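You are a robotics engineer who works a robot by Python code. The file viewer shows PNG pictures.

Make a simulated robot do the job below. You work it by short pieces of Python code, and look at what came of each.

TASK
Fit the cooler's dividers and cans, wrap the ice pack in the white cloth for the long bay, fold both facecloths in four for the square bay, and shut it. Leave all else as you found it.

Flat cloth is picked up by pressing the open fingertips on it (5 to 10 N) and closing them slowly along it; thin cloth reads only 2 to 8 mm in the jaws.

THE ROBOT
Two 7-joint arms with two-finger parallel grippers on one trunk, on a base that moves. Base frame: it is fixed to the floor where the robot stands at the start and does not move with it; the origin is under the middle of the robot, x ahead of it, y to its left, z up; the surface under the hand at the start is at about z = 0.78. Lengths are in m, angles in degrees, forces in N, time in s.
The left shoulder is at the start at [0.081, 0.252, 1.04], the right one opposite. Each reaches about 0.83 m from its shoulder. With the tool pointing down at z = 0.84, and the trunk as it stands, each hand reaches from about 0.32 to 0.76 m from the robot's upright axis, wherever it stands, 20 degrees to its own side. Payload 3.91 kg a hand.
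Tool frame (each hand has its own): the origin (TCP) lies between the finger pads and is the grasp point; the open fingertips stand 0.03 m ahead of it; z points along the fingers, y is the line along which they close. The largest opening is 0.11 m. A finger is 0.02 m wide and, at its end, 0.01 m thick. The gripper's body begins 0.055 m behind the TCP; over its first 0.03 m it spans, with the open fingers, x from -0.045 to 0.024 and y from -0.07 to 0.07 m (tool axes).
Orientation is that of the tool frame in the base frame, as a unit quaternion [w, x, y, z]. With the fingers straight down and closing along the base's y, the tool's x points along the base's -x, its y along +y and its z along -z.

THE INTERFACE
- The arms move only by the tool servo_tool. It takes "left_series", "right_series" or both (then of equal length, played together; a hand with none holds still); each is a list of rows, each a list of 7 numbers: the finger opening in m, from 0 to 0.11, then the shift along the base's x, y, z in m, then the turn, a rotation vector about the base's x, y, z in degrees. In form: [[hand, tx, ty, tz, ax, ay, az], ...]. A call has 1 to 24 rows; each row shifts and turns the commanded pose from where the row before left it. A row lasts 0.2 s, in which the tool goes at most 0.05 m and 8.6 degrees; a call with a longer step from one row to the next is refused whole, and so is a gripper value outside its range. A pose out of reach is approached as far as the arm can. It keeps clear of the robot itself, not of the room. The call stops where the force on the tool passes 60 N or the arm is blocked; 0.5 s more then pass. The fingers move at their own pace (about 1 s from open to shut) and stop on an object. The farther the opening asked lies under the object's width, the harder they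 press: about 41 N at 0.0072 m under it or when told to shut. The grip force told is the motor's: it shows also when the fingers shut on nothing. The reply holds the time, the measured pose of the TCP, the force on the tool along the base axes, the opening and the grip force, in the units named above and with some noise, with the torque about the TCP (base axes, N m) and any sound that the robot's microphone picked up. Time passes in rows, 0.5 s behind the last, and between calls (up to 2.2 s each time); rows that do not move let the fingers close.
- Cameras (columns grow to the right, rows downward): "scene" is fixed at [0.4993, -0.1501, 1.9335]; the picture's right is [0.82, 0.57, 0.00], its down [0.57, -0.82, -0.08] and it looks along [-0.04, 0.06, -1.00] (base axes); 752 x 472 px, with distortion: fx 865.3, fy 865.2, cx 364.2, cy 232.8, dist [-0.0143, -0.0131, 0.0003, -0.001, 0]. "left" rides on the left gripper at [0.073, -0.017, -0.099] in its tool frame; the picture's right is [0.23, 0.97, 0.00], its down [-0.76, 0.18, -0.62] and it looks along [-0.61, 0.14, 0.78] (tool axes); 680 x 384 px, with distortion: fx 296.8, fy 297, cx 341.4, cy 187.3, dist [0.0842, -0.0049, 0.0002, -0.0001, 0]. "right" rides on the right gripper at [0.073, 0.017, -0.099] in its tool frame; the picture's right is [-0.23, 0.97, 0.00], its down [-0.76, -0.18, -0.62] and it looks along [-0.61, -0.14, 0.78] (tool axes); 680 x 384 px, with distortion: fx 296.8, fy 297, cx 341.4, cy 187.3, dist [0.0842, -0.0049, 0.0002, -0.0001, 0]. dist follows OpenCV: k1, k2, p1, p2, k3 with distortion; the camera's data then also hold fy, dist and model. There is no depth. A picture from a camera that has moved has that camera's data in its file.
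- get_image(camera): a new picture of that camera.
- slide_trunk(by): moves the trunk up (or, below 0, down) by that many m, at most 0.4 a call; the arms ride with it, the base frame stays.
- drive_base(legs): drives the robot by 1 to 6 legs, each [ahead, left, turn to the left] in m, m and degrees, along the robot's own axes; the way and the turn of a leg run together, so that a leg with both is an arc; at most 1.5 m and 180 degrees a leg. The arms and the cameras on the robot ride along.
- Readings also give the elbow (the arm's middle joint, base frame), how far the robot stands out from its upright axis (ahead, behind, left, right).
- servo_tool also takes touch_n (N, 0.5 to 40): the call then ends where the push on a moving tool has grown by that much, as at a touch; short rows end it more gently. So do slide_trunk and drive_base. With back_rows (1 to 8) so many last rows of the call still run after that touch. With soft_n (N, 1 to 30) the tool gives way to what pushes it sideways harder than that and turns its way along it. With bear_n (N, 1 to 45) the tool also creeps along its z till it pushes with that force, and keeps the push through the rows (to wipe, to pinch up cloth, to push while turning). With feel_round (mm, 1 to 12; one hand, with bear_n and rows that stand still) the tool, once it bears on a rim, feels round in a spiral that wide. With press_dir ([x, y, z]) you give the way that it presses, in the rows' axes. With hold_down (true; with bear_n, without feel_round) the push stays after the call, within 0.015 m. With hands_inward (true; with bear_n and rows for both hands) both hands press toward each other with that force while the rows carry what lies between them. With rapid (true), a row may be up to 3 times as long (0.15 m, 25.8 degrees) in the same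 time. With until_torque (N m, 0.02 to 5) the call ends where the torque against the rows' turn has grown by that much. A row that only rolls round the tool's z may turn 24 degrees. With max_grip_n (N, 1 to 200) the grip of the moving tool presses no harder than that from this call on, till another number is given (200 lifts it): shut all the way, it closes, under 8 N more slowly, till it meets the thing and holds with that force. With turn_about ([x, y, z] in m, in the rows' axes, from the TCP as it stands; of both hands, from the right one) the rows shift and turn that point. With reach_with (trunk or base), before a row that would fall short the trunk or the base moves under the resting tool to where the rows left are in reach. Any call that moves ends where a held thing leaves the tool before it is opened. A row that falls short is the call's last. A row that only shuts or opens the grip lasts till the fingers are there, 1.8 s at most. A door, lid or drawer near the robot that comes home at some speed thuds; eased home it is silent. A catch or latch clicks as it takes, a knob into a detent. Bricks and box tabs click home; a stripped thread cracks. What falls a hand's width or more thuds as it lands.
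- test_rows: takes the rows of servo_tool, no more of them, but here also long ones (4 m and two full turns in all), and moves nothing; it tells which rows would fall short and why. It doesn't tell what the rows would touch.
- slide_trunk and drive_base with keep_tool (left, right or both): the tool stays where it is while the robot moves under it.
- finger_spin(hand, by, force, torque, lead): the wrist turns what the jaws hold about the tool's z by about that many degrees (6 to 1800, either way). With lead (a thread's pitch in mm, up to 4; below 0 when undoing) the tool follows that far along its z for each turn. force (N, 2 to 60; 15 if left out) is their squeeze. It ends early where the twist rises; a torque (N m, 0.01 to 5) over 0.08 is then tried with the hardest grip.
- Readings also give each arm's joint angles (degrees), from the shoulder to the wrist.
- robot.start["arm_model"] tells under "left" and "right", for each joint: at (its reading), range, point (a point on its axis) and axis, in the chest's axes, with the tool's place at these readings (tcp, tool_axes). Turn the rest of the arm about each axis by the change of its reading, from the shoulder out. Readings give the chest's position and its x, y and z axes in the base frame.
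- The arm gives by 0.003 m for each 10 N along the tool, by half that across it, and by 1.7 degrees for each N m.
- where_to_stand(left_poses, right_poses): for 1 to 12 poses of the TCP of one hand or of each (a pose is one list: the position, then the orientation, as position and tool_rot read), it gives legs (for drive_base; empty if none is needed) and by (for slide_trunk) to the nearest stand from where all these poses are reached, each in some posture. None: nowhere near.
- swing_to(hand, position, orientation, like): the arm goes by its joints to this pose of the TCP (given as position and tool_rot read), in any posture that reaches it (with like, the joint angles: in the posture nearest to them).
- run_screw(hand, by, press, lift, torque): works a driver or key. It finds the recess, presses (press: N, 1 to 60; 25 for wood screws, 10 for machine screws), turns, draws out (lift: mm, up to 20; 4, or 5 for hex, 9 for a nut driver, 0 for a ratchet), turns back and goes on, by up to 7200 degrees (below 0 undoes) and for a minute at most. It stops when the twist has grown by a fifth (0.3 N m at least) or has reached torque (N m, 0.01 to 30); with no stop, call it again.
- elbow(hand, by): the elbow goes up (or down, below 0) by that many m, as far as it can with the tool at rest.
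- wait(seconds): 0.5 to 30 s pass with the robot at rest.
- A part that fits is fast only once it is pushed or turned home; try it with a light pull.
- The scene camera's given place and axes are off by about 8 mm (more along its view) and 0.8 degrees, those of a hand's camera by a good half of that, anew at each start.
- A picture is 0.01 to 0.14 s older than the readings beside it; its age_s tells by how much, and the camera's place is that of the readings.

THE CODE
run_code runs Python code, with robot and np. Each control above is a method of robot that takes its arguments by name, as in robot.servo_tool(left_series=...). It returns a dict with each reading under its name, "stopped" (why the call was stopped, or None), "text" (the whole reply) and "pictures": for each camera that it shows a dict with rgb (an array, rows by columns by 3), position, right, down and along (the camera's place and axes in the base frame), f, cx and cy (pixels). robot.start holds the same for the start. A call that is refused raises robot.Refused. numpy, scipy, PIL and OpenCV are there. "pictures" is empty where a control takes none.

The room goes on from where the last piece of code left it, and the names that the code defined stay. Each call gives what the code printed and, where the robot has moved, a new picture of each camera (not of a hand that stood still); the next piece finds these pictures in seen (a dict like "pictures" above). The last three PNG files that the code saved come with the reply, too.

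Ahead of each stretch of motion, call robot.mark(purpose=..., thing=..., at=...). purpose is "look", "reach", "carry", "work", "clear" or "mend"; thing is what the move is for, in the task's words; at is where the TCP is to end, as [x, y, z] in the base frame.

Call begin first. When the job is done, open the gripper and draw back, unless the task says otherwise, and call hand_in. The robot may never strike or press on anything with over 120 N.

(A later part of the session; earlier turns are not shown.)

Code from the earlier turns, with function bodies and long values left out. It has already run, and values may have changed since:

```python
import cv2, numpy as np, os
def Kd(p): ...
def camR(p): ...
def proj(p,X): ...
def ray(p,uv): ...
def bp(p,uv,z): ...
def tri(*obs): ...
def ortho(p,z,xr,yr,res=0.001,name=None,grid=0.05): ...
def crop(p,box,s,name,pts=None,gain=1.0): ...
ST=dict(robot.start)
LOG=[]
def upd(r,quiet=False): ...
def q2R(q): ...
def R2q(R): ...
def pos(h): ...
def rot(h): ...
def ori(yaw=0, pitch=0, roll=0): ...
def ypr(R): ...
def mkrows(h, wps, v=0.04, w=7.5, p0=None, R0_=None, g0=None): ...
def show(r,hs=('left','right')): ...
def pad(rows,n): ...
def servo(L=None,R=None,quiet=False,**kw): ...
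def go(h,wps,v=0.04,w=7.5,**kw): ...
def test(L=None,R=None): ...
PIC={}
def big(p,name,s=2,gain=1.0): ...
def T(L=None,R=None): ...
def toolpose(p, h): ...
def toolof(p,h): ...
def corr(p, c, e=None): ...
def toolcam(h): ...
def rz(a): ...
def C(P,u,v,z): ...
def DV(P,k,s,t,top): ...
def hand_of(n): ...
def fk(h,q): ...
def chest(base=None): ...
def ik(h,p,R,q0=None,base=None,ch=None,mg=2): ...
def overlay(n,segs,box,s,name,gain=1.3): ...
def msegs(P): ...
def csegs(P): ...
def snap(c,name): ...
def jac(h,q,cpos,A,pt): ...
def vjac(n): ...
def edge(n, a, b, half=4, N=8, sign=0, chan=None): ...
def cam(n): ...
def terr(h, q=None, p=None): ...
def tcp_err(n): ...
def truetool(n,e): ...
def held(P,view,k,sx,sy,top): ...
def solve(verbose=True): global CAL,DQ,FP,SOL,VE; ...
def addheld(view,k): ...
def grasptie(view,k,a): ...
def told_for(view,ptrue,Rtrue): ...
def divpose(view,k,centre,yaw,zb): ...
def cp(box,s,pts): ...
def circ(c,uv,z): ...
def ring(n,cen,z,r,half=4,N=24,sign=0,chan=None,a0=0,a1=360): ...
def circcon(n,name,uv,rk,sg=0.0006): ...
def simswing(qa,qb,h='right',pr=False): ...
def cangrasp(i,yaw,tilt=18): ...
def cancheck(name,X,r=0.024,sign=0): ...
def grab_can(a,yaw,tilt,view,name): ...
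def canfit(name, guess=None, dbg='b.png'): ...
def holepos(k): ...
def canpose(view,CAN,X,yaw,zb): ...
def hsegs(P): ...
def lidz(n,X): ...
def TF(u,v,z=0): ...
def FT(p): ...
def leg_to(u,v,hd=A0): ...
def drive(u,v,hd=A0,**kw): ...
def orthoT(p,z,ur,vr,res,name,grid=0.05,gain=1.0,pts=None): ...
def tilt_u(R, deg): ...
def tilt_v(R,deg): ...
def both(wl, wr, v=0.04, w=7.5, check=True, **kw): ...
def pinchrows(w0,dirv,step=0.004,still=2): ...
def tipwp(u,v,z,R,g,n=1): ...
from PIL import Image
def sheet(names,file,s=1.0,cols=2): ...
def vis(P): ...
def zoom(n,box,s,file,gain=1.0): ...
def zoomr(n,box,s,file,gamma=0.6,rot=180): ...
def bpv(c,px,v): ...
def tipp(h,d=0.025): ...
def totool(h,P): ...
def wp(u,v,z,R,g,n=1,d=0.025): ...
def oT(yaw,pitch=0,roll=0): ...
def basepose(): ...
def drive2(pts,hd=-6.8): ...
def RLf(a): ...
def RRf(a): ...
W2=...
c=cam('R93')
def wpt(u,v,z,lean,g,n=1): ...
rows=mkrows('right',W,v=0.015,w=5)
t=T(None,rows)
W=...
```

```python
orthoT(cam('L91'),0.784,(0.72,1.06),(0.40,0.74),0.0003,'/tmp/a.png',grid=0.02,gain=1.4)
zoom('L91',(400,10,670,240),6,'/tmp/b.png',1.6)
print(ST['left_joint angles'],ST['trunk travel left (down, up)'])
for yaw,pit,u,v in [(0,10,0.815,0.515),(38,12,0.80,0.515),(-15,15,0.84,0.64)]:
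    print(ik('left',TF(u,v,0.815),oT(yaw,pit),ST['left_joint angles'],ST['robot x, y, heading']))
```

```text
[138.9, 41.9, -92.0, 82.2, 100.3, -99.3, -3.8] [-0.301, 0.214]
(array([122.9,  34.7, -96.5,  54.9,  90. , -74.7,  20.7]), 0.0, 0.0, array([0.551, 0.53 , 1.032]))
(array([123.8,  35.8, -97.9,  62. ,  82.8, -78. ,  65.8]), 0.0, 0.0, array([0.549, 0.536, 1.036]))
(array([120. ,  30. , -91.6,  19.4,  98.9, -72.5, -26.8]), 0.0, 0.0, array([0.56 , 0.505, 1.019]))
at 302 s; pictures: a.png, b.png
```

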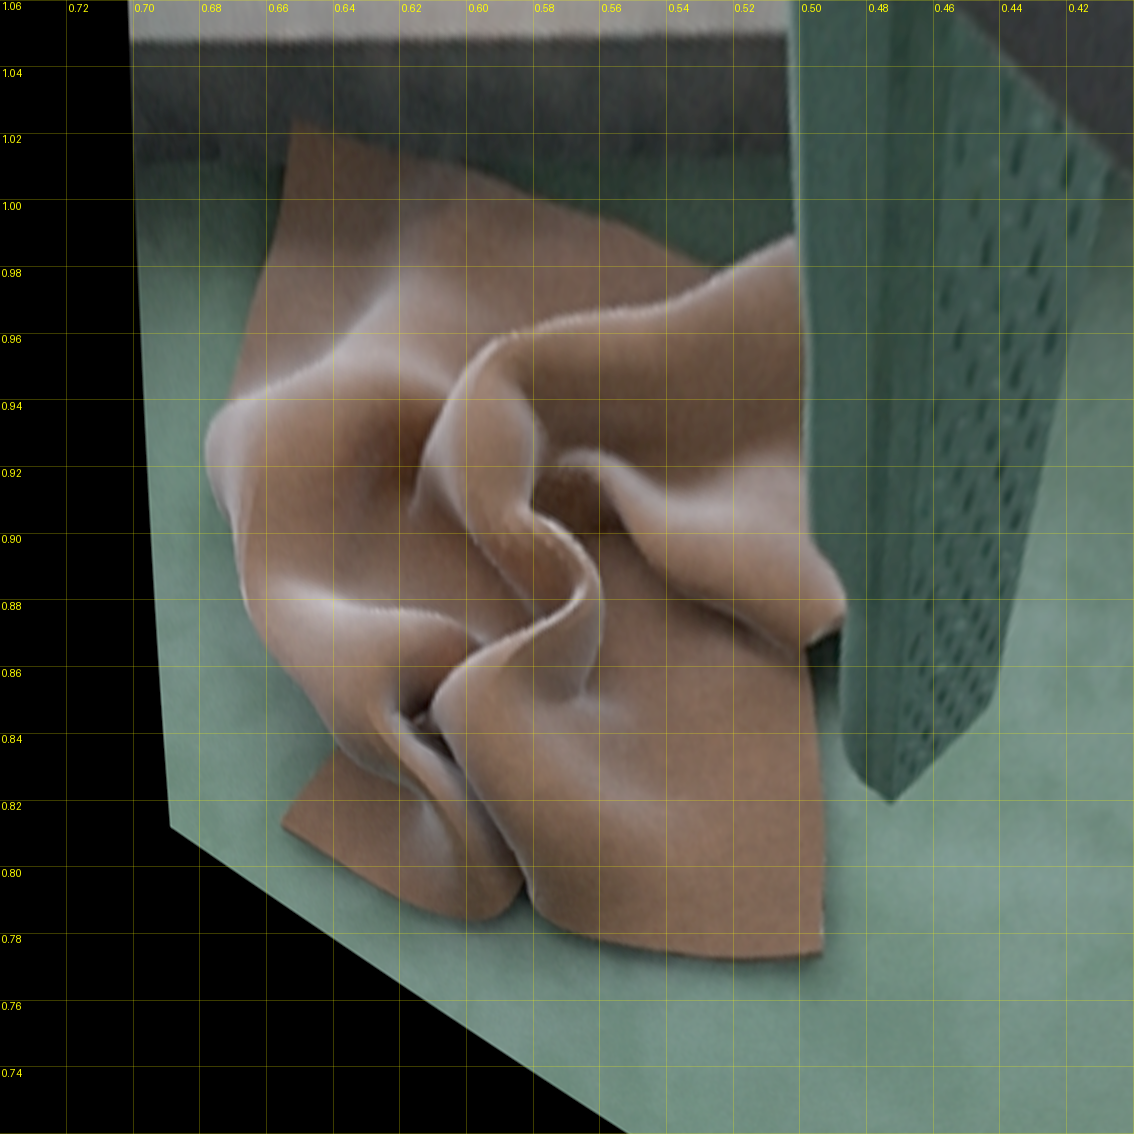

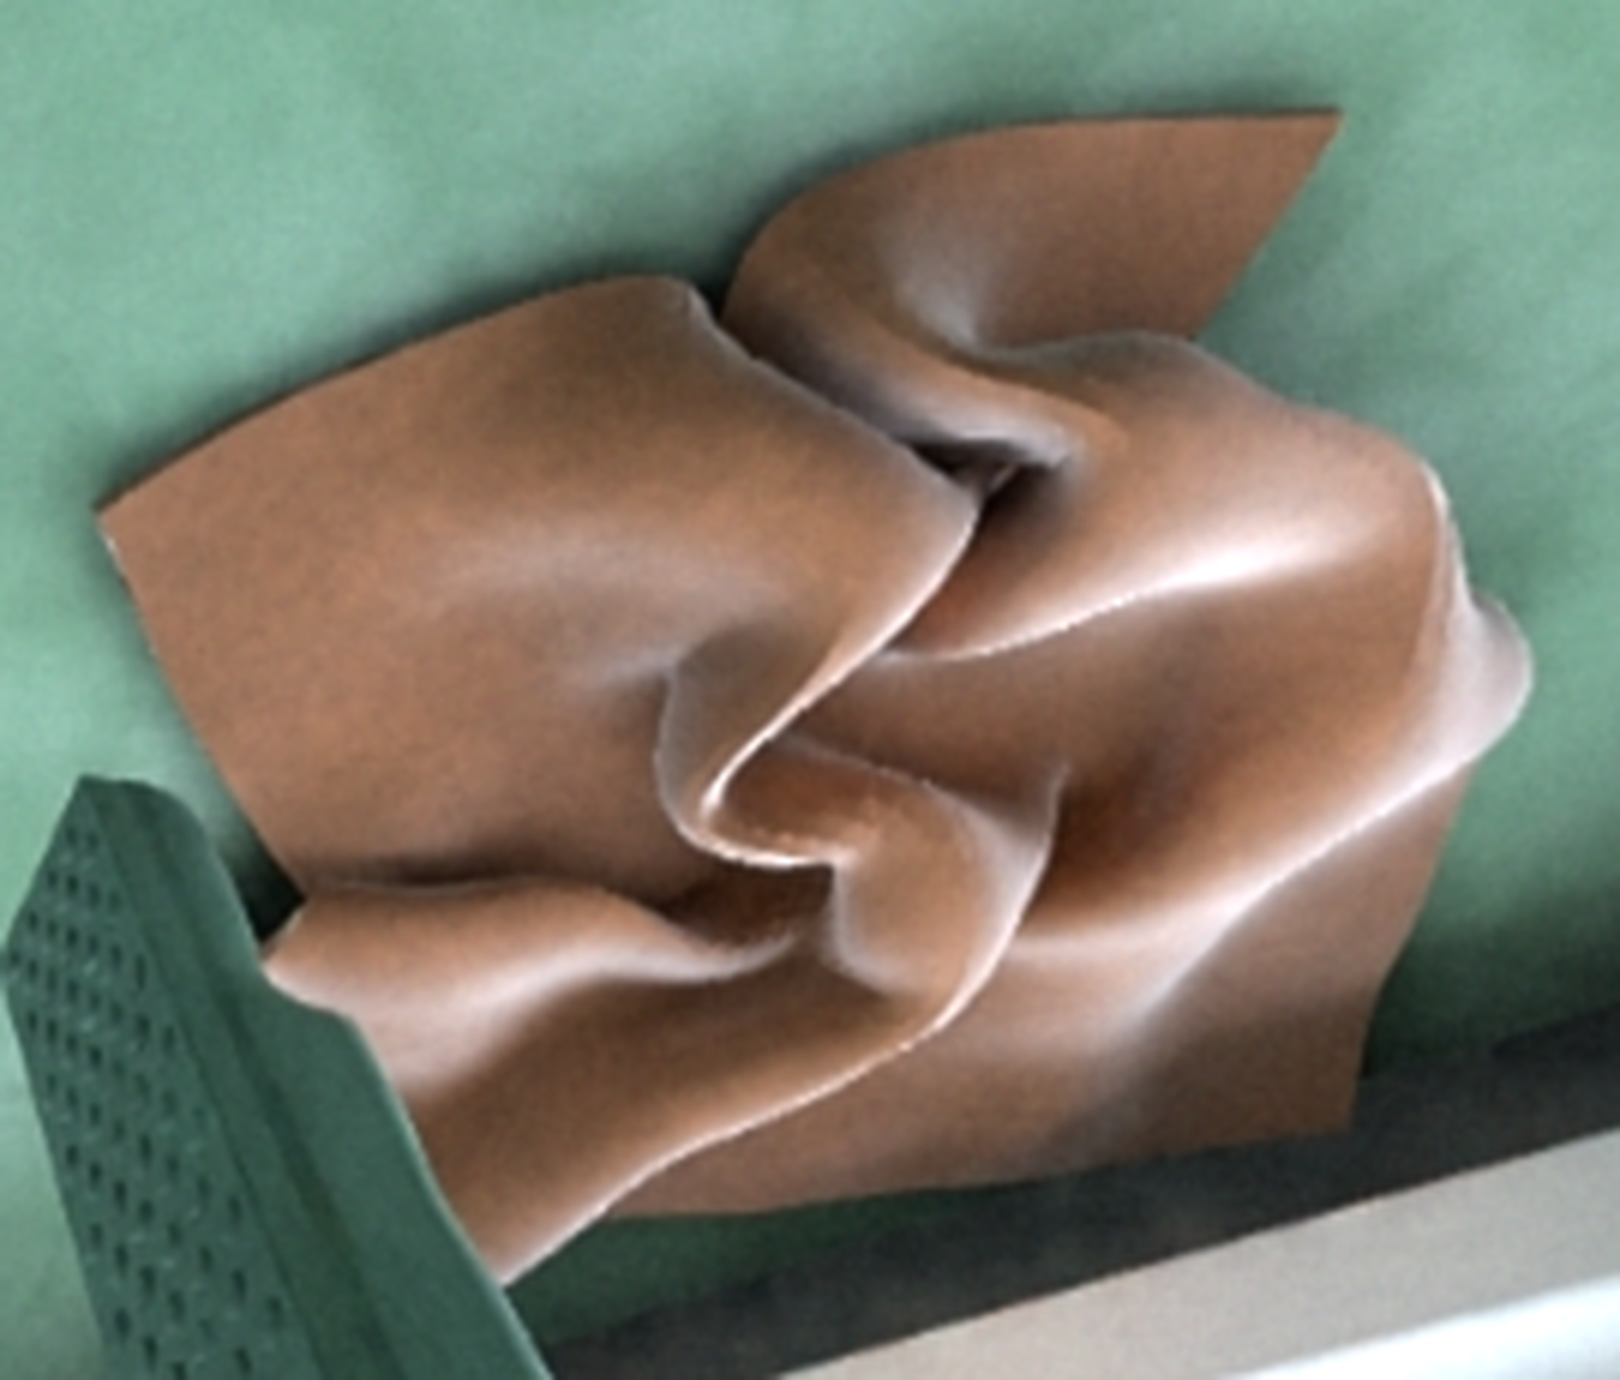

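```python
Rl=oT(43,4)
B=np.array([0.774,0.494]); bis=np.array([np.cos(np.radians(43)),np.sin(np.radians(43))]); G=B+0.036*bis
wl=[wp(0.77,0.49,0.88,oT(15,3),0.04,d=0.03),wp(G[0],G[1],0.81,Rl,0.034,d=0.03),wp(G[0],G[1],0.788,Rl,0.034,2,d=0.03)]
wr=[(TF(0.60,-0.22,1.0),oT(25),0.04),(TF(0.54,-0.15,1.0),oT(45),0.04),(TF(0.52,-0.13,1.0),oT(50),0.04,2)]
robot.mark(purpose='reach',thing='facecloth',at=[float(x) for x in wl[-1][0]])
both(wl,wr,v=0.04,w=8)
snap('left','L97')
rows=[[0.034,0,0,0,0,0,0]]*2+[[w,0,0,0,0,0,0] for w in (0.028,0.022,0.016,0.0,0.0)]
servo(rows,None,bear_n=7)
snap('left','L98')
sheet(['L97','L98'],'/tmp/a.png',1.4)
```

```text
t 305.7 stopped: None
  left [0.8547 0.4188 0.8184] ypr [36.   3.8  0.2] F [0.4, 0.0, 1.0] T [0.02, 0.05, 0.01] w 0.0339 gf 0.2 
    q [124.6, 32.1, -99.7, 51.3, 92.9, -81.8, 62.2] elb [0.5571, 0.5161, 1.0399]
  right [ 0.5    -0.1911  0.9993] ypr [43.2 -0.1  0. ] F [0.1, -0.1, 0.0] T [-0.02, 0.0, 0.01] w 0.0399 gf 0.0 
    q [142.5, 65.8, -83.3, 122.0, 109.9, -105.8, 9.4] elb [0.3001, -0.4071, 1.096]
   left joints allow a turn about the tool's z of [230.0, -110.0]
   right joints allow a turn about the tool's z of [160.0, -180.0]
   stops so far 2
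t 307.8 stopped: None
  left [0.8552 0.418  0.817 ] ypr [36.   4.   0.1] F [-0.3, -1.0, 7.4] T [-0.07, 0.09, 0.0] w 0.0 gf 24.6 
    q [124.3, 31.9, -99.4, 51.1, 92.6, -81.6, 62.1] elb [0.5571, 0.5151, 1.0377]
   left_mean force [0.14, -0.19, 5.78]
   right_mean force [0.08, -0.06, 0.02]
   left joints allow a turn about the tool's z of [230.0, -110.0]
   stops so far 2
at 308 s; pictures: scene, right, left, a.png
```

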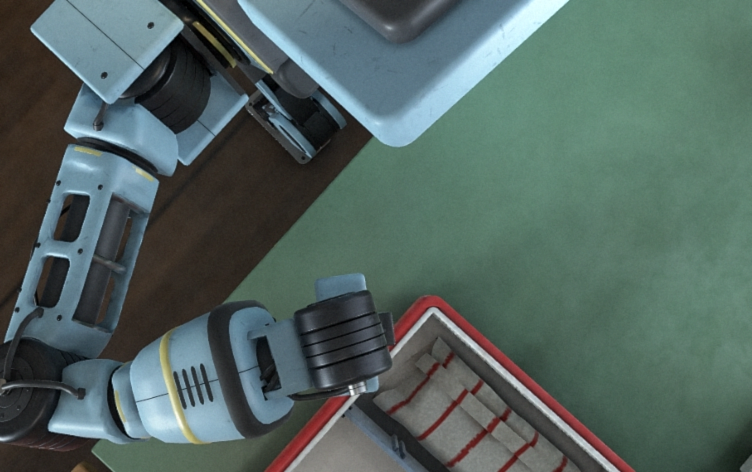

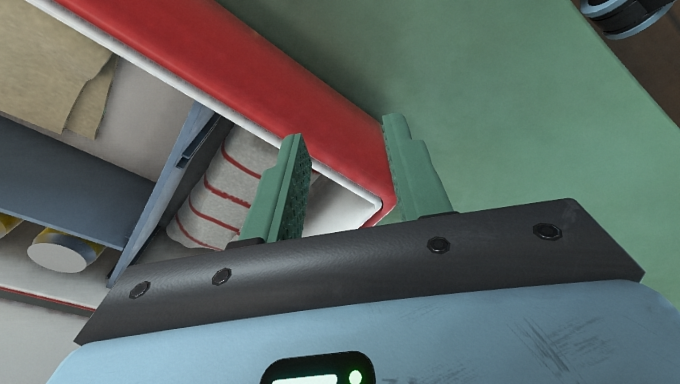

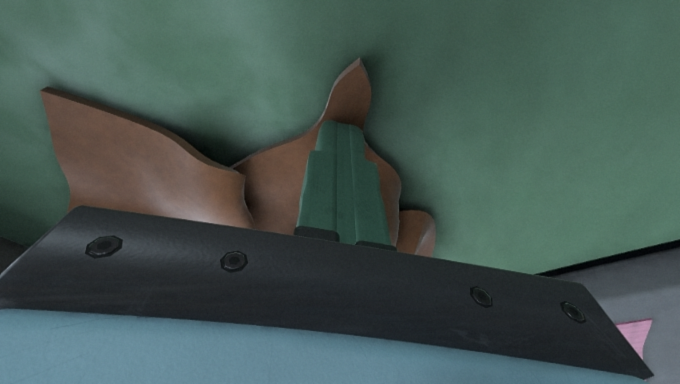

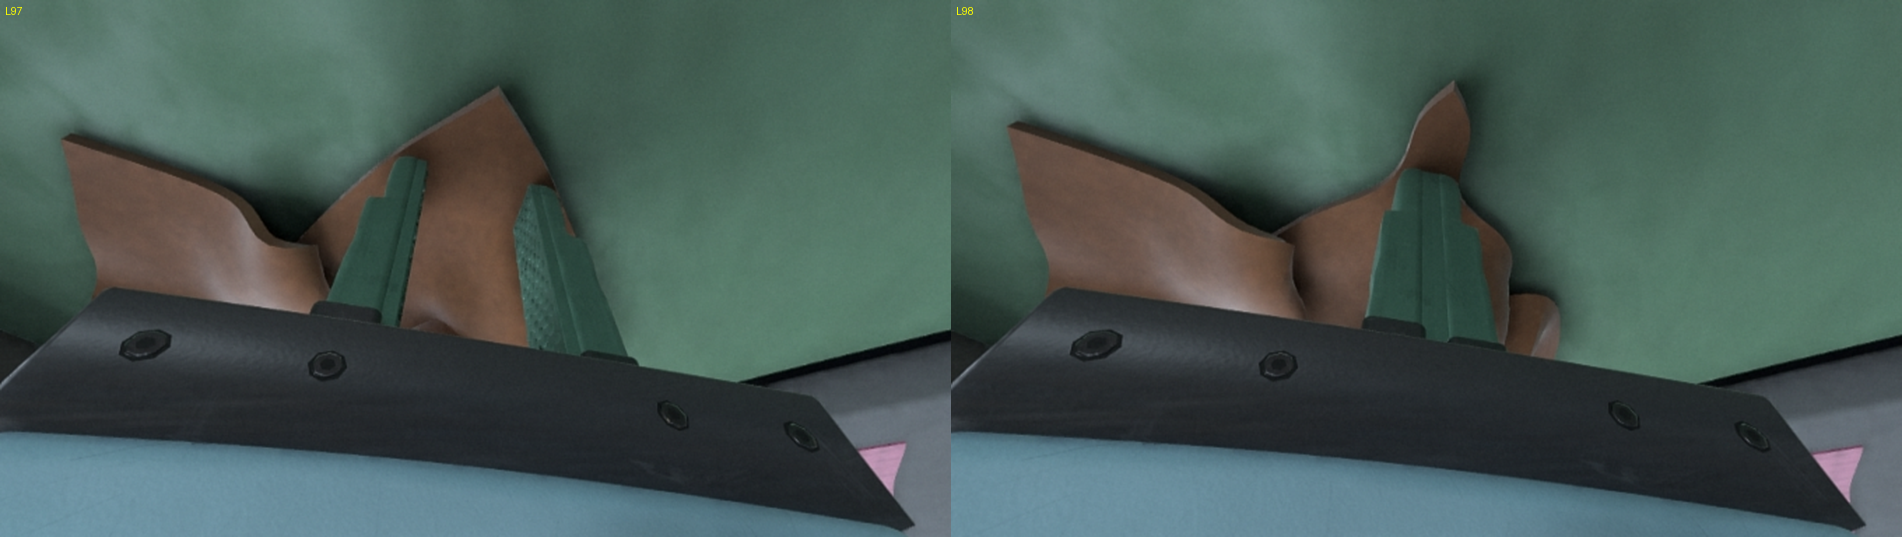

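```python
d=TF(0.52,0.20,0)-TF(0.80,0.519,0); n=15
rows=[[0.0,float(d[0]/n),float(d[1]/n),0,0,0,0]]*n
t=T(rows,None); print(t)
robot.mark(purpose='work',thing='facecloth',at=[float(x) for x in TF(0.52,0.20,0.817)])
if 'every' in t:
    servo(rows,None,bear_n=5)
    snap('left','L99'); snap('scene','S99'); snap('right','R99')
    print(FT(pos('left')))
    orthoT(cam('S99'),0.785,(0.38,0.85),(0.0,0.55),0.0005,'/tmp/a.png',grid=0.05)
```

```text
every row is in reach
t 311.5 stopped: None
  left [0.5396 0.1357 0.8156] ypr [36.2  4.1 -0.3] F [3.0, 1.2, 9.0] T [0.03, -0.02, 0.01] w 0.0 gf 24.7 
    q [122.1, 17.3, -94.7, 114.6, 83.8, -89.0, 140.6] elb [0.5752, 0.432, 1.0289]
   left joints allow a turn about the tool's z of [310.0, -30.0]
   stops so far 2
[0.51973677 0.1986362  0.8156    ]
at 312 s; pictures: scene, left, a.png
```

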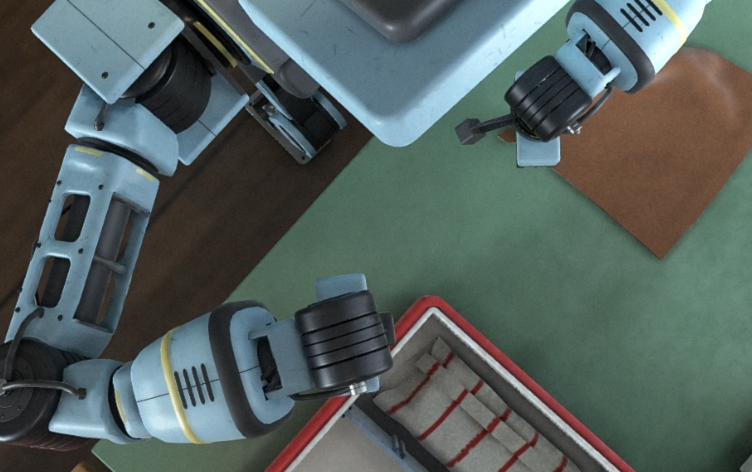

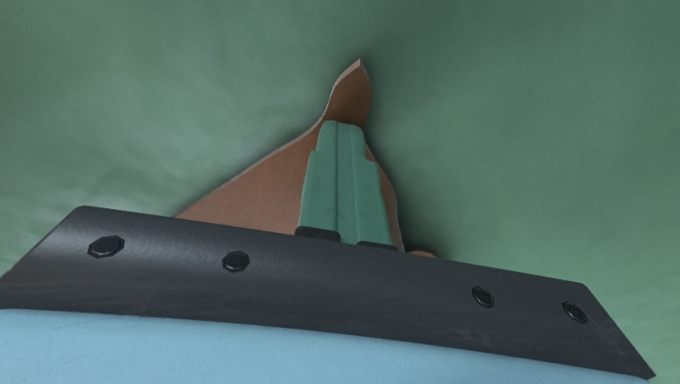

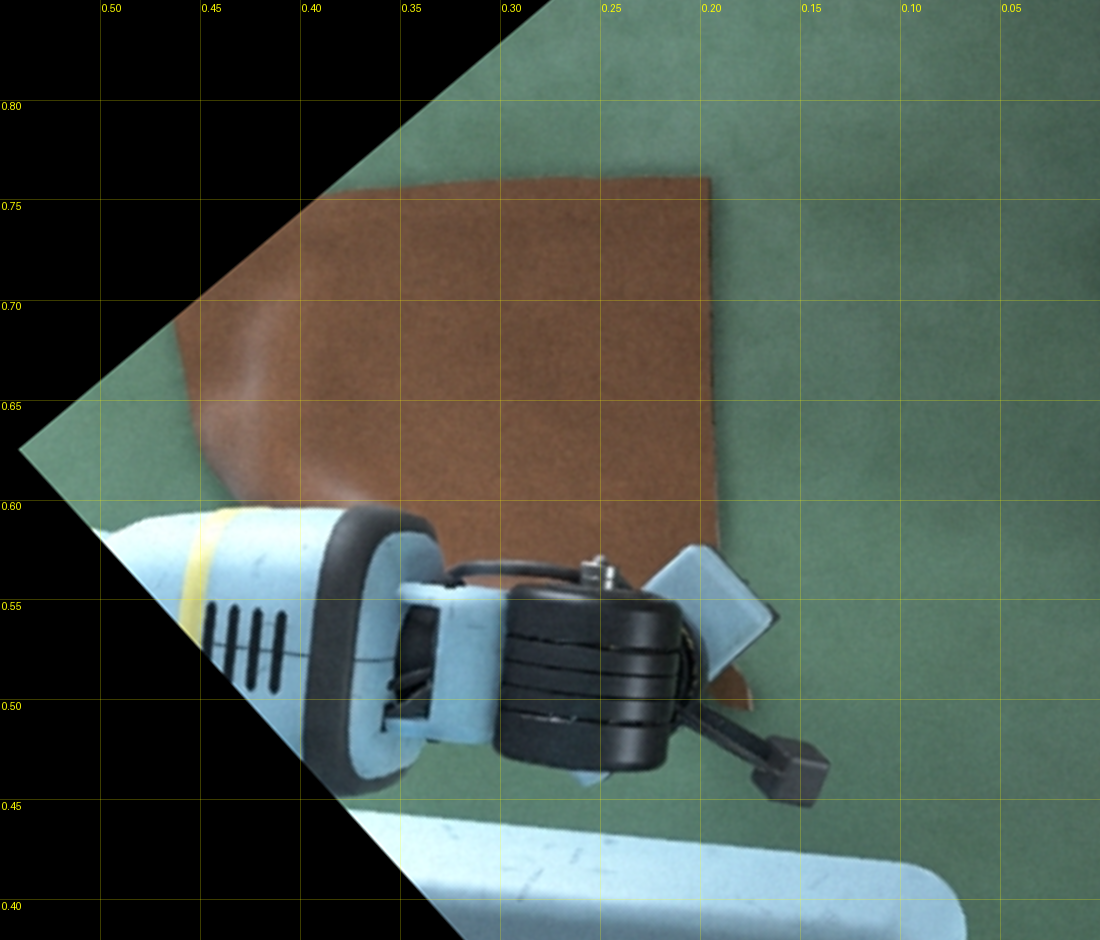

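```python
d=TF(0.50,0.115,0)-TF(0.52,0.199,0); n=4
rows=[[0.0,float(d[0]/n),float(d[1]/n),0,0,0,0]]*n
t=T(rows,None); print(t)
if 'every' in t:
    servo(rows,None,bear_n=5)
    snap('left','L100'); snap('scene','S100')
    print(FT(pos('left')))
    orthoT(cam('S100'),0.785,(0.38,0.85),(0.0,0.55),0.0005,'/tmp/a.png',grid=0.05)
```

```text
every row is in reach
t 312.9 stopped: None
  left [0.5084 0.054  0.8155] ypr [36.   4.2  0.1] F [0.8, 2.6, 8.1] T [0.06, 0.04, 0.0] w 0.0 gf 25.0 
    q [120.6, 2.3, -93.3, 104.7, 84.0, -90.9, 145.6] elb [0.5721, 0.345, 1.0209]
   left joints allow a turn about the tool's z of [310.0, -30.0]
   stops so far 2
[0.49842985 0.11381671 0.8155    ]
at 313 s; pictures: scene, left, a.png
```

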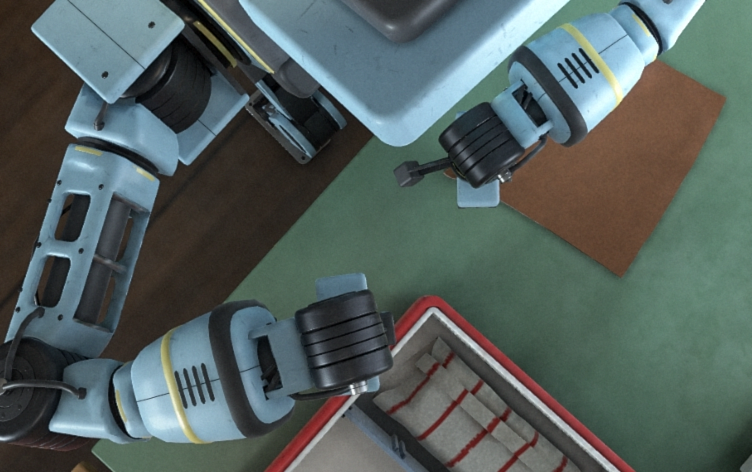

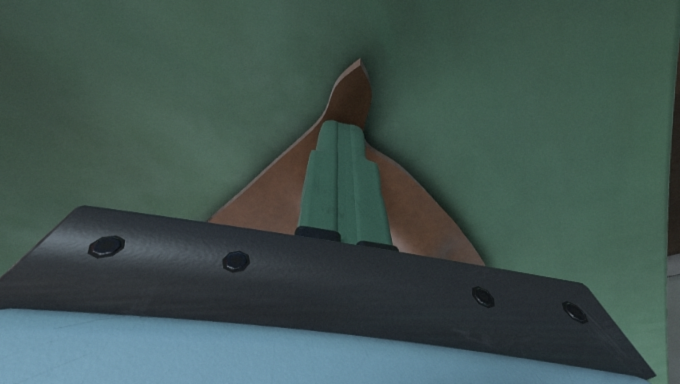

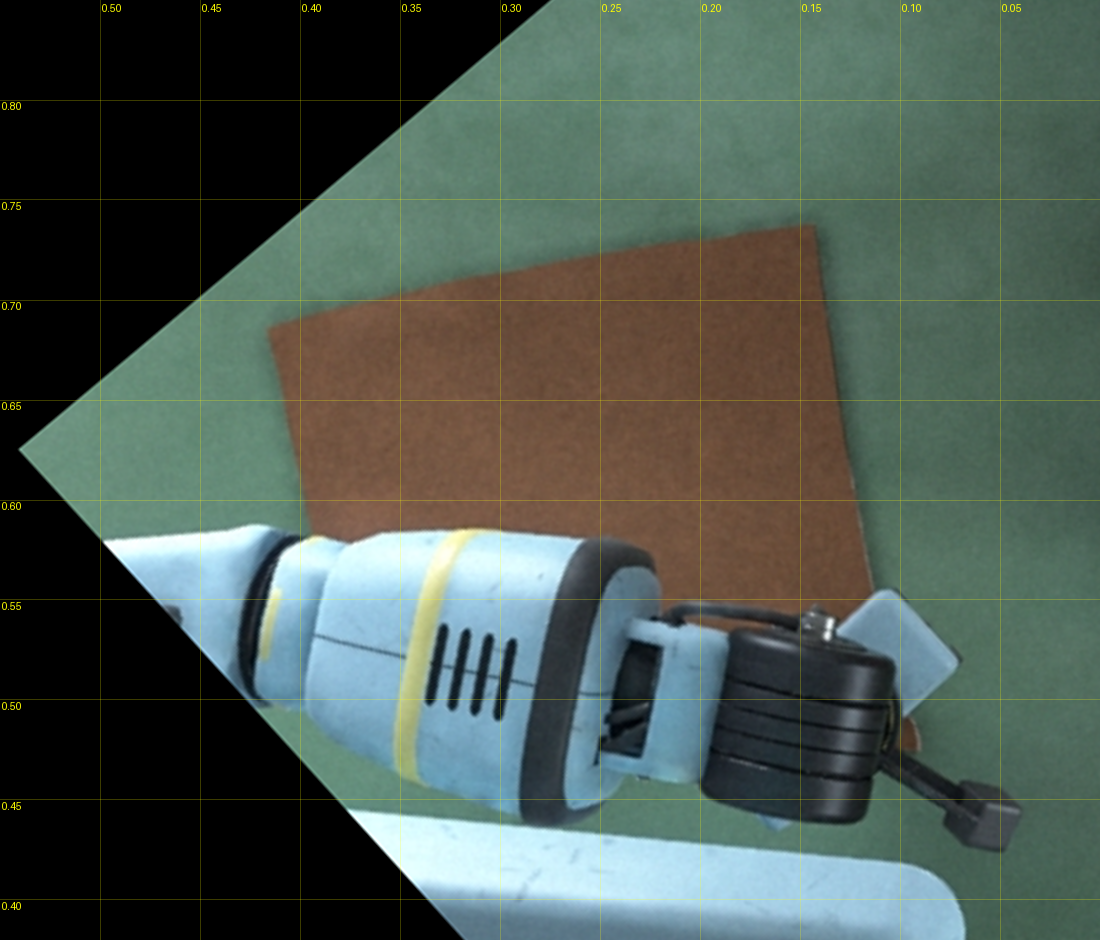

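```python
pL=FT(pos('left')); RLc=rot('left')
wl=[(TF(pL[0],pL[1],0.817),RLc,0.028,2),(TF(pL[0],pL[1]+0.01,0.865),RLc,0.035),(TF(0.53,0.25,0.91),oT(-20),0.06),(TF(0.563,0.347,0.905),oT(-79.5),0.07)]
pR=FT(pos('right'))
wr=[(TF(*pR),rot('right'),0.04,2),(TF(0.525,-0.11,1.0),oT(55),0.05),(TF(0.555,0.02,0.985),oT(78),0.06),(TF(0.597,0.161,0.905),oT(100.5),0.07)]
robot.mark(purpose='reach',thing='facecloth',at=[float(x) for x in TF(0.597,0.161,0.816)])
both(wl,wr,v=0.04,w=8.4)
snap('left','L101'); snap('right','R101'); snap('scene','S101')
orthoT(cam('S101'),0.785,(0.38,0.80),(0.03,0.48),0.0005,'/tmp/a.png',grid=0.05)
orthoT(cam('L101'),0.785,(0.38,0.80),(0.03,0.48),0.0005,'/tmp/b.png',grid=0.05,gain=1.4)
orthoT(cam('R101'),0.785,(0.38,0.80),(0.03,0.48),0.0005,'/tmp/c.png',grid=0.05,gain=1.4)
```

```text
t 318.8 stopped: None
  left [0.5999 0.2788 0.9016] ypr [-86.3  -0.2   0. ] F [0.5, -0.1, 0.2] T [0.01, 0.06, -0.01] w 0.0696 gf 0.0 
    q [122.9, 43.1, -79.7, 118.0, 94.2, -99.1, -4.3] elb [0.5291, 0.5738, 1.0421]
  right [0.6117 0.09   0.9048] ypr [93.7  0.1 -0.1] F [0.1, -0.1, 0.2] T [0.0, 0.01, 0.0] w 0.0699 gf 0.1 
    q [130.3, 15.4, -88.8, 96.3, 96.7, -92.1, -19.5] elb [0.499, -0.1969, 1.0789]
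   left joints allow a turn about the tool's z of [160.0, -170.0]
   right joints allow a turn about the tool's z of [190.0, -150.0]
   stops so far 2
at 319 s; pictures: scene, right, left, a.png, b.png, c.png
```

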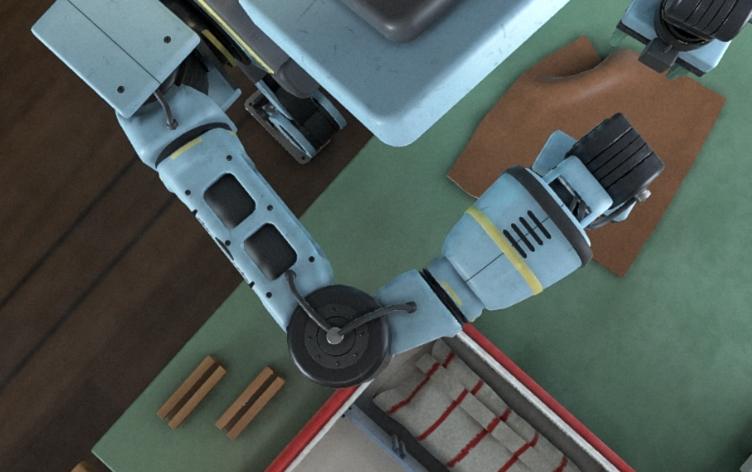

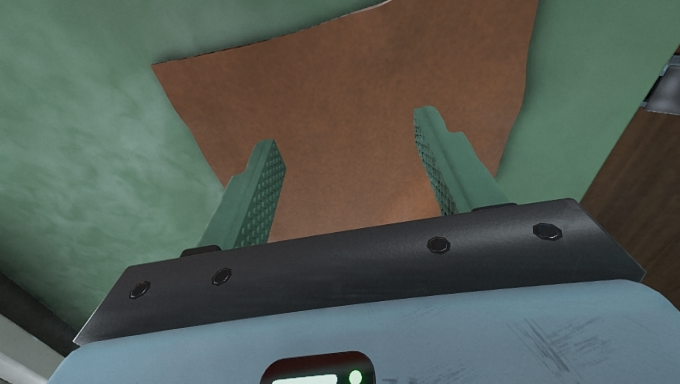

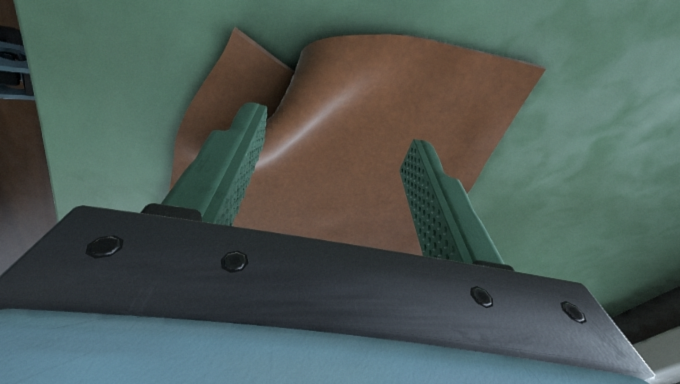

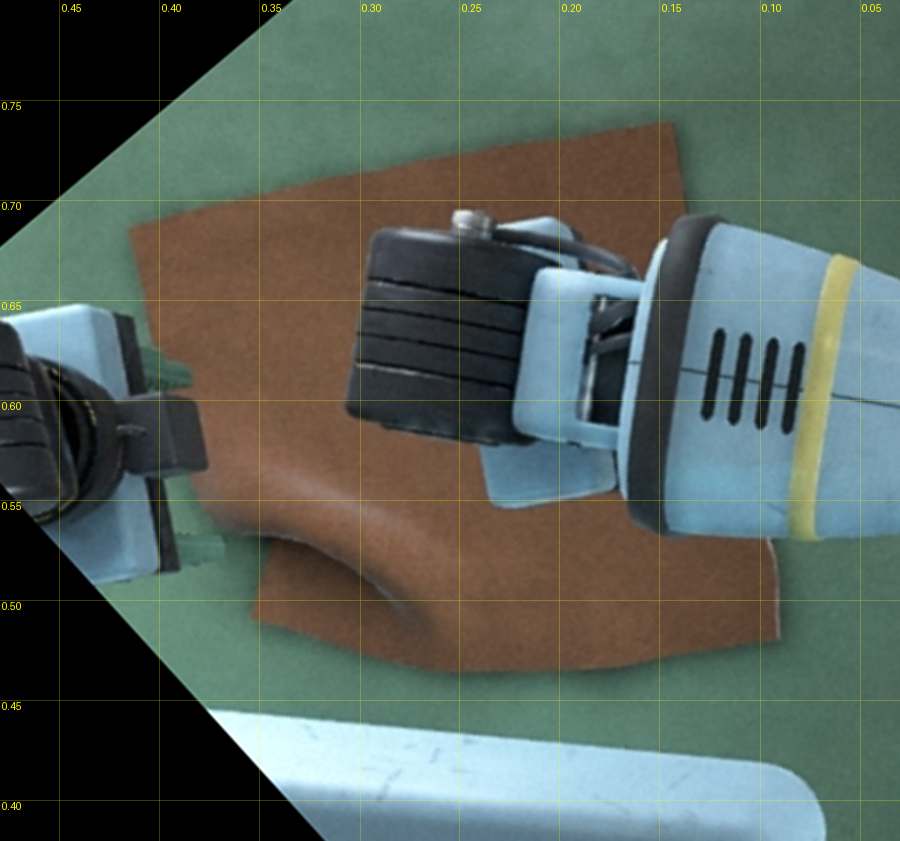

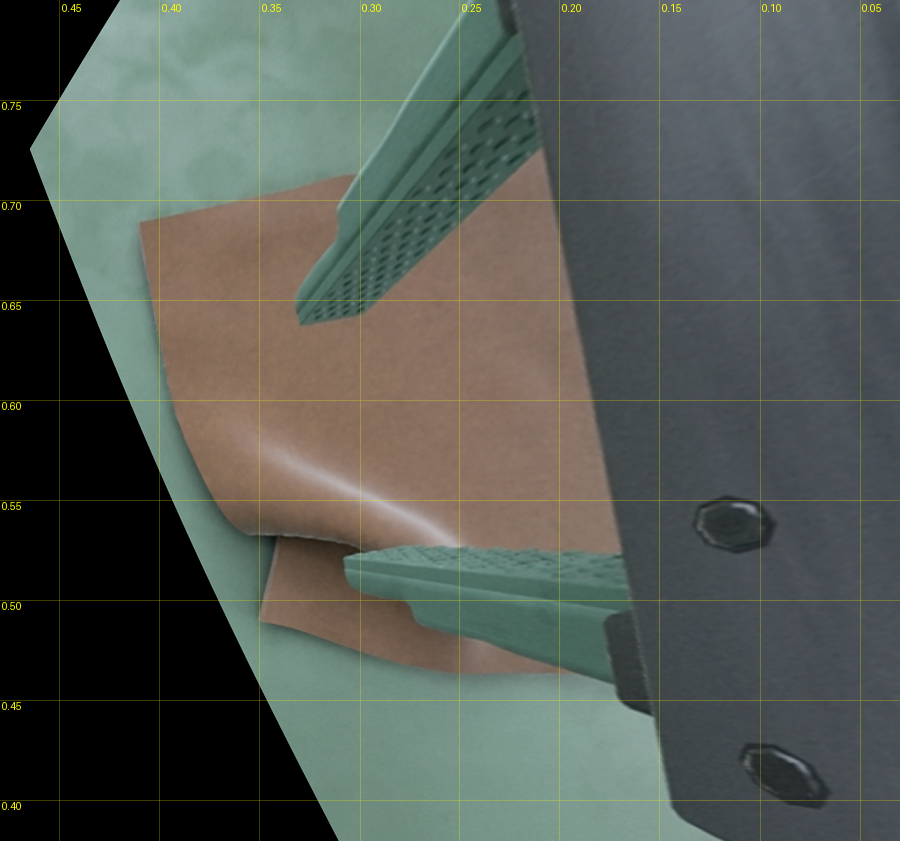

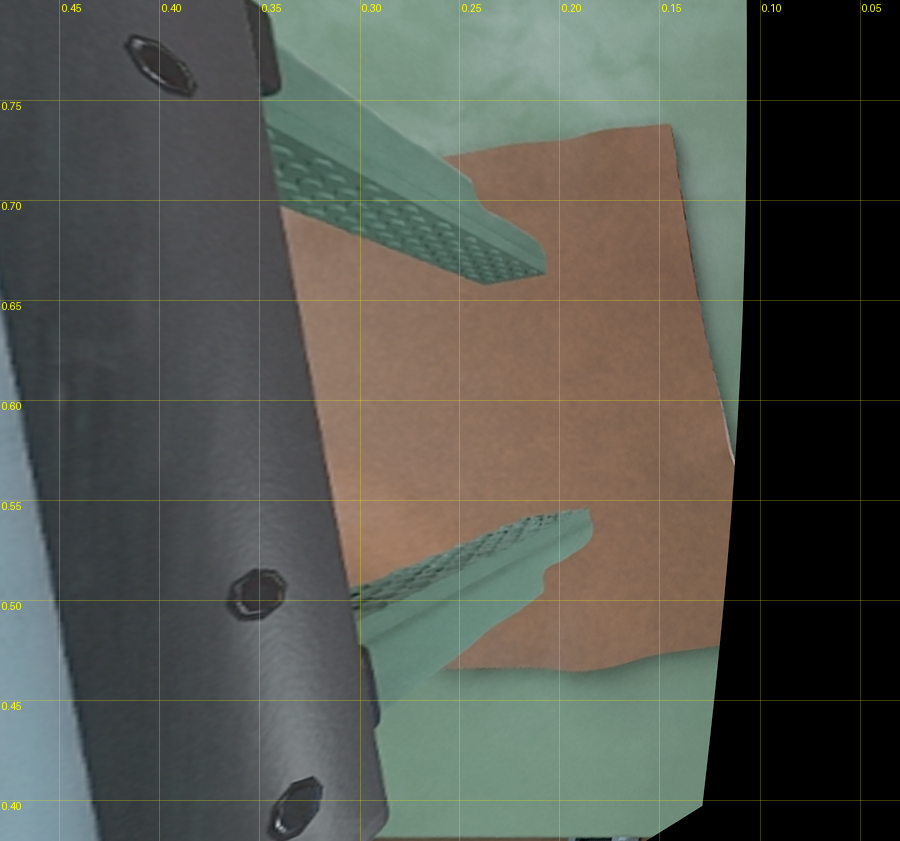

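```python
Rl=oT(-79.5)
robot.mark(purpose='work',thing='facecloth',at=[float(x) for x in TF(0.44,0.335,0.816)])
servo(mkrows('left',[(TF(0.497,0.325,0.85),Rl,0.006),(TF(0.496,0.323,0.818),Rl,0.0,2)],v=0.035,w=8),None,quiet=True)
d=TF(0.438,0.335,0)-TF(0.496,0.323,0); n=4
rows=[[0.0,0,0,0,0,0,0]]+[[0.0,float(d[0]/n),float(d[1]/n),0,0,0,0]]*n
t=T(rows,None); print(t)
if 'every' in t:
    servo(rows,None,bear_n=4)
    snap('left','L102'); snap('scene','S102')
    orthoT(cam('S102'),0.785,(0.38,0.80),(0.03,0.48),0.0005,'/tmp/a.png',grid=0.05)
```

```text
every row is in reach
t 321.7 stopped: None
  left [0.4753 0.2802 0.8158] ypr [-86.4   0.    0.2] F [1.4, -0.5, 3.6] T [-0.01, -0.01, 0.01] w 0.0 gf 30.5 
    q [111.4, 45.4, -85.6, 142.4, 81.3, -94.2, 16.9] elb [0.5171, 0.5859, 0.988]
   left joints allow a turn about the tool's z of [190.0, -160.0]
   stops so far 2
at 322 s; pictures: scene, left, a.png
```

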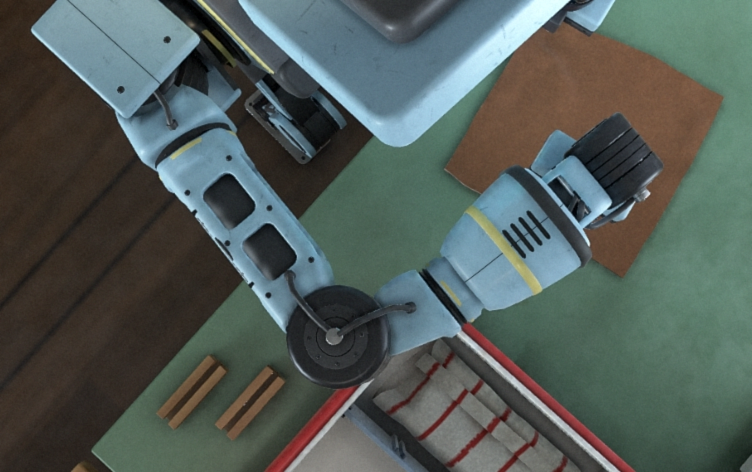

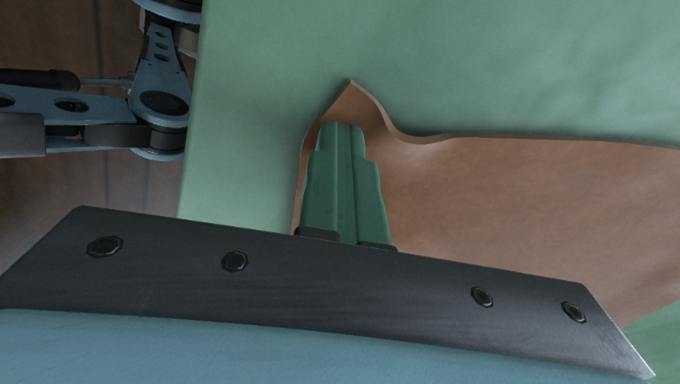

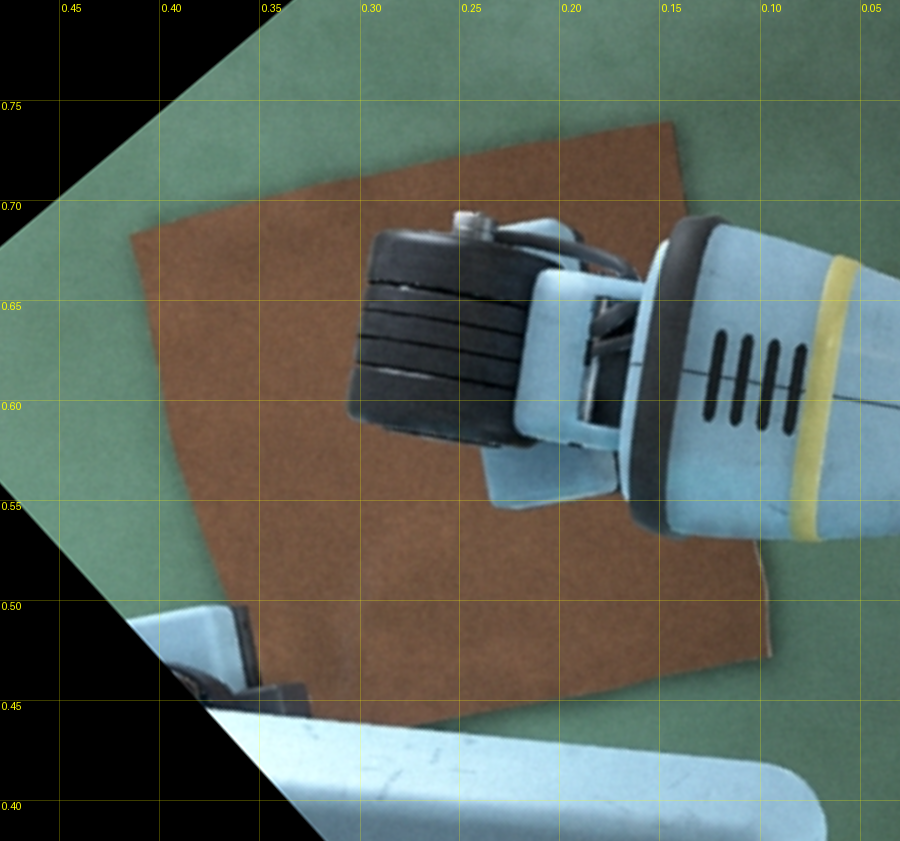

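```python
snap('scene','S103');snap('left','L103');snap('right','R103')
orthoT(cam('S103'),0.783,(0.35,1.0),(-0.55,0.6),0.00125,'/tmp/a.png',gain=1.3)
sheet(['L103','R103'],'/tmp/b.png',1.3,1)
Image.fromarray(PIC['S103']['rgb']).resize((1504,944),Image.LANCZOS).save('/tmp/c.png')
for h in('left','right'): print(h,FT(pos(h)),ST[h+'_joint angles'],ST[h+'_ft_force'],ST[h+'_grip_width'])
for l in LOG[-40:]:
    print(l.get('time_s'), l.get('stopped'), np.round(FT(l['left_position']),3), l['left_grip_width'], np.round(FT(l['right_position']),3), l['right_grip_width'])
```

```text
left [0.43877971 0.33450634 0.8158    ] [111.4, 45.4, -85.6, 142.4, 81.3, -94.2, 16.9] [1.4, -0.5, 3.6] 0.0
right [0.59626784 0.16153681 0.9052    ] [130.4, 15.5, -88.7, 96.5, 96.8, -92.2, -19.4] [0.1, -0.1, 0.2] 0.0699
191.3 None [0.537 1.005 0.94 ] 0.0402 [0.519 0.52  0.94 ] 0.0501
194.5 None [0.538 1.005 0.941] 0.0402 [0.519 0.52  0.884] 0.015
195.6 None [0.538 1.005 0.94 ] 0.0402 [0.558 0.595 0.888] 0.015
198.5 stopped in row 11 (right hand): the force on the tool changed by as much as was asked; the commanded pose now lies on the row's line, as far along as the tool got [0.538 1.005 0.941] 0.0402 [0.558 0.595 0.849] 0.015
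199.1 None [0.538 1.005 0.941] 0.0402 [0.558 0.595 0.888] 0.015
200.8 None [0.538 1.005 0.941] 0.0402 [0.52  0.607 0.885] 0.0753
204.7 None [0.538 1.005 0.941] 0.0402 [0.503 0.599 0.813] 0.0102
206.4 None [0.538 1.005 0.941] 0.0402 [0.531 0.599 0.92 ] 0.0045
209.5 None [0.55 0.94 1.07] 0.0801 [0.58  0.585 1.229] 0.0045
214.0 None [0.552 0.755 1.051] 0.045 [0.58  0.585 1.229] 0.0045
217.0 None [0.583 0.691 1.054] 0.0342 [0.58  0.585 1.229] 0.0045
220.3 None [0.619 0.661 1.05 ] 0.003 [0.58  0.585 1.229] 0.0045
224.4 None [0.68  1.013 1.085] 0.0027 [0.675 0.819 1.084] 0.0045
227.3 stopped in leg 1: the robot was blocked (no touch is felt but through what it carries); the commanded pose is now the measured one [0.678 1.009 1.085] 0.0027 [0.673 0.815 1.083] 0.0045
237.0 None [0.659 0.316 1.085] 0.0027 [0.654 0.122 1.083] 0.0045
239.3 None [0.734 0.29  1.025] 0.0027 [0.734 0.085 1.026] 0.0045
244.4 None [0.585 0.344 0.93 ] 0.0027 [0.586 0.138 0.929] 0.0045
246.7 None [0.465 0.348 0.84 ] 0.0027 [0.464 0.143 0.84 ] 0.0045
250.0 None [0.69  0.302 0.852] 0.0027 [0.634 0.076 0.857] 0.0045
253.6 None [0.668 0.307 0.846] 0.0027 [0.611 0.083 0.849] 0.0045
257.0 None [0.677 0.302 0.823] 0.0027 [0.604 0.1   0.954] 0.0702
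259.2 None [0.677 0.302 0.824] 0.0027 [0.597 0.09  0.884] 0.0504
271.7 None [0.677 0.302 0.824] 0.0027 [0.602 0.087 0.825] 0.0045
273.1 None [0.677 0.302 0.824] 0.0027 [0.56  0.094 0.827] 0.0045
277.7 None [0.701 0.45  0.974] 0.0699 [0.603 0.173 0.915] 0.0645
279.7 None [0.7   0.45  0.975] 0.0699 [0.601 0.179 0.82 ] 0.0594
283.5 None [0.7   0.45  0.975] 0.0699 [0.602 0.179 0.816] 0.0099
285.1 None [0.7   0.45  0.975] 0.0699 [0.601 0.18  0.846] 0.0081
287.2 None [0.7   0.45  0.975] 0.0699 [0.61 0.17 1.  ] 0.0081
294.4 None [0.7   0.45  0.975] 0.0699 [ 0.684 -0.31   0.94 ] 0.0081
297.1 None [0.7   0.45  0.975] 0.0699 [ 0.683 -0.379  0.909] 0.0081
300.2 None [0.7   0.45  0.974] 0.0699 [ 0.682 -0.401  0.854] 0.0081
302.4 None [0.7   0.45  0.975] 0.0699 [ 0.675 -0.357  0.99 ] 0.0501
305.7 None [0.799 0.517 0.818] 0.0339 [ 0.519 -0.131  0.999] 0.0399
307.8 None [0.8   0.516 0.817] 0.0 [ 0.519 -0.131  1.   ] 0.0399
311.5 None [0.52  0.199 0.816] 0.0 [ 0.519 -0.131  0.999] 0.0399
312.9 None [0.498 0.114 0.816] 0.0 [ 0.519 -0.131  0.999] 0.0399
318.8 None [0.563 0.348 0.902] 0.0696 [0.597 0.162 0.905] 0.0699
320.2 None [0.497 0.323 0.818] 0.0 [0.596 0.161 0.905] 0.0699
321.7 None [0.439 0.335 0.816] 0.0 [0.596 0.162 0.905] 0.0699
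at 322 s; pictures: a.png, b.png, c.png
```

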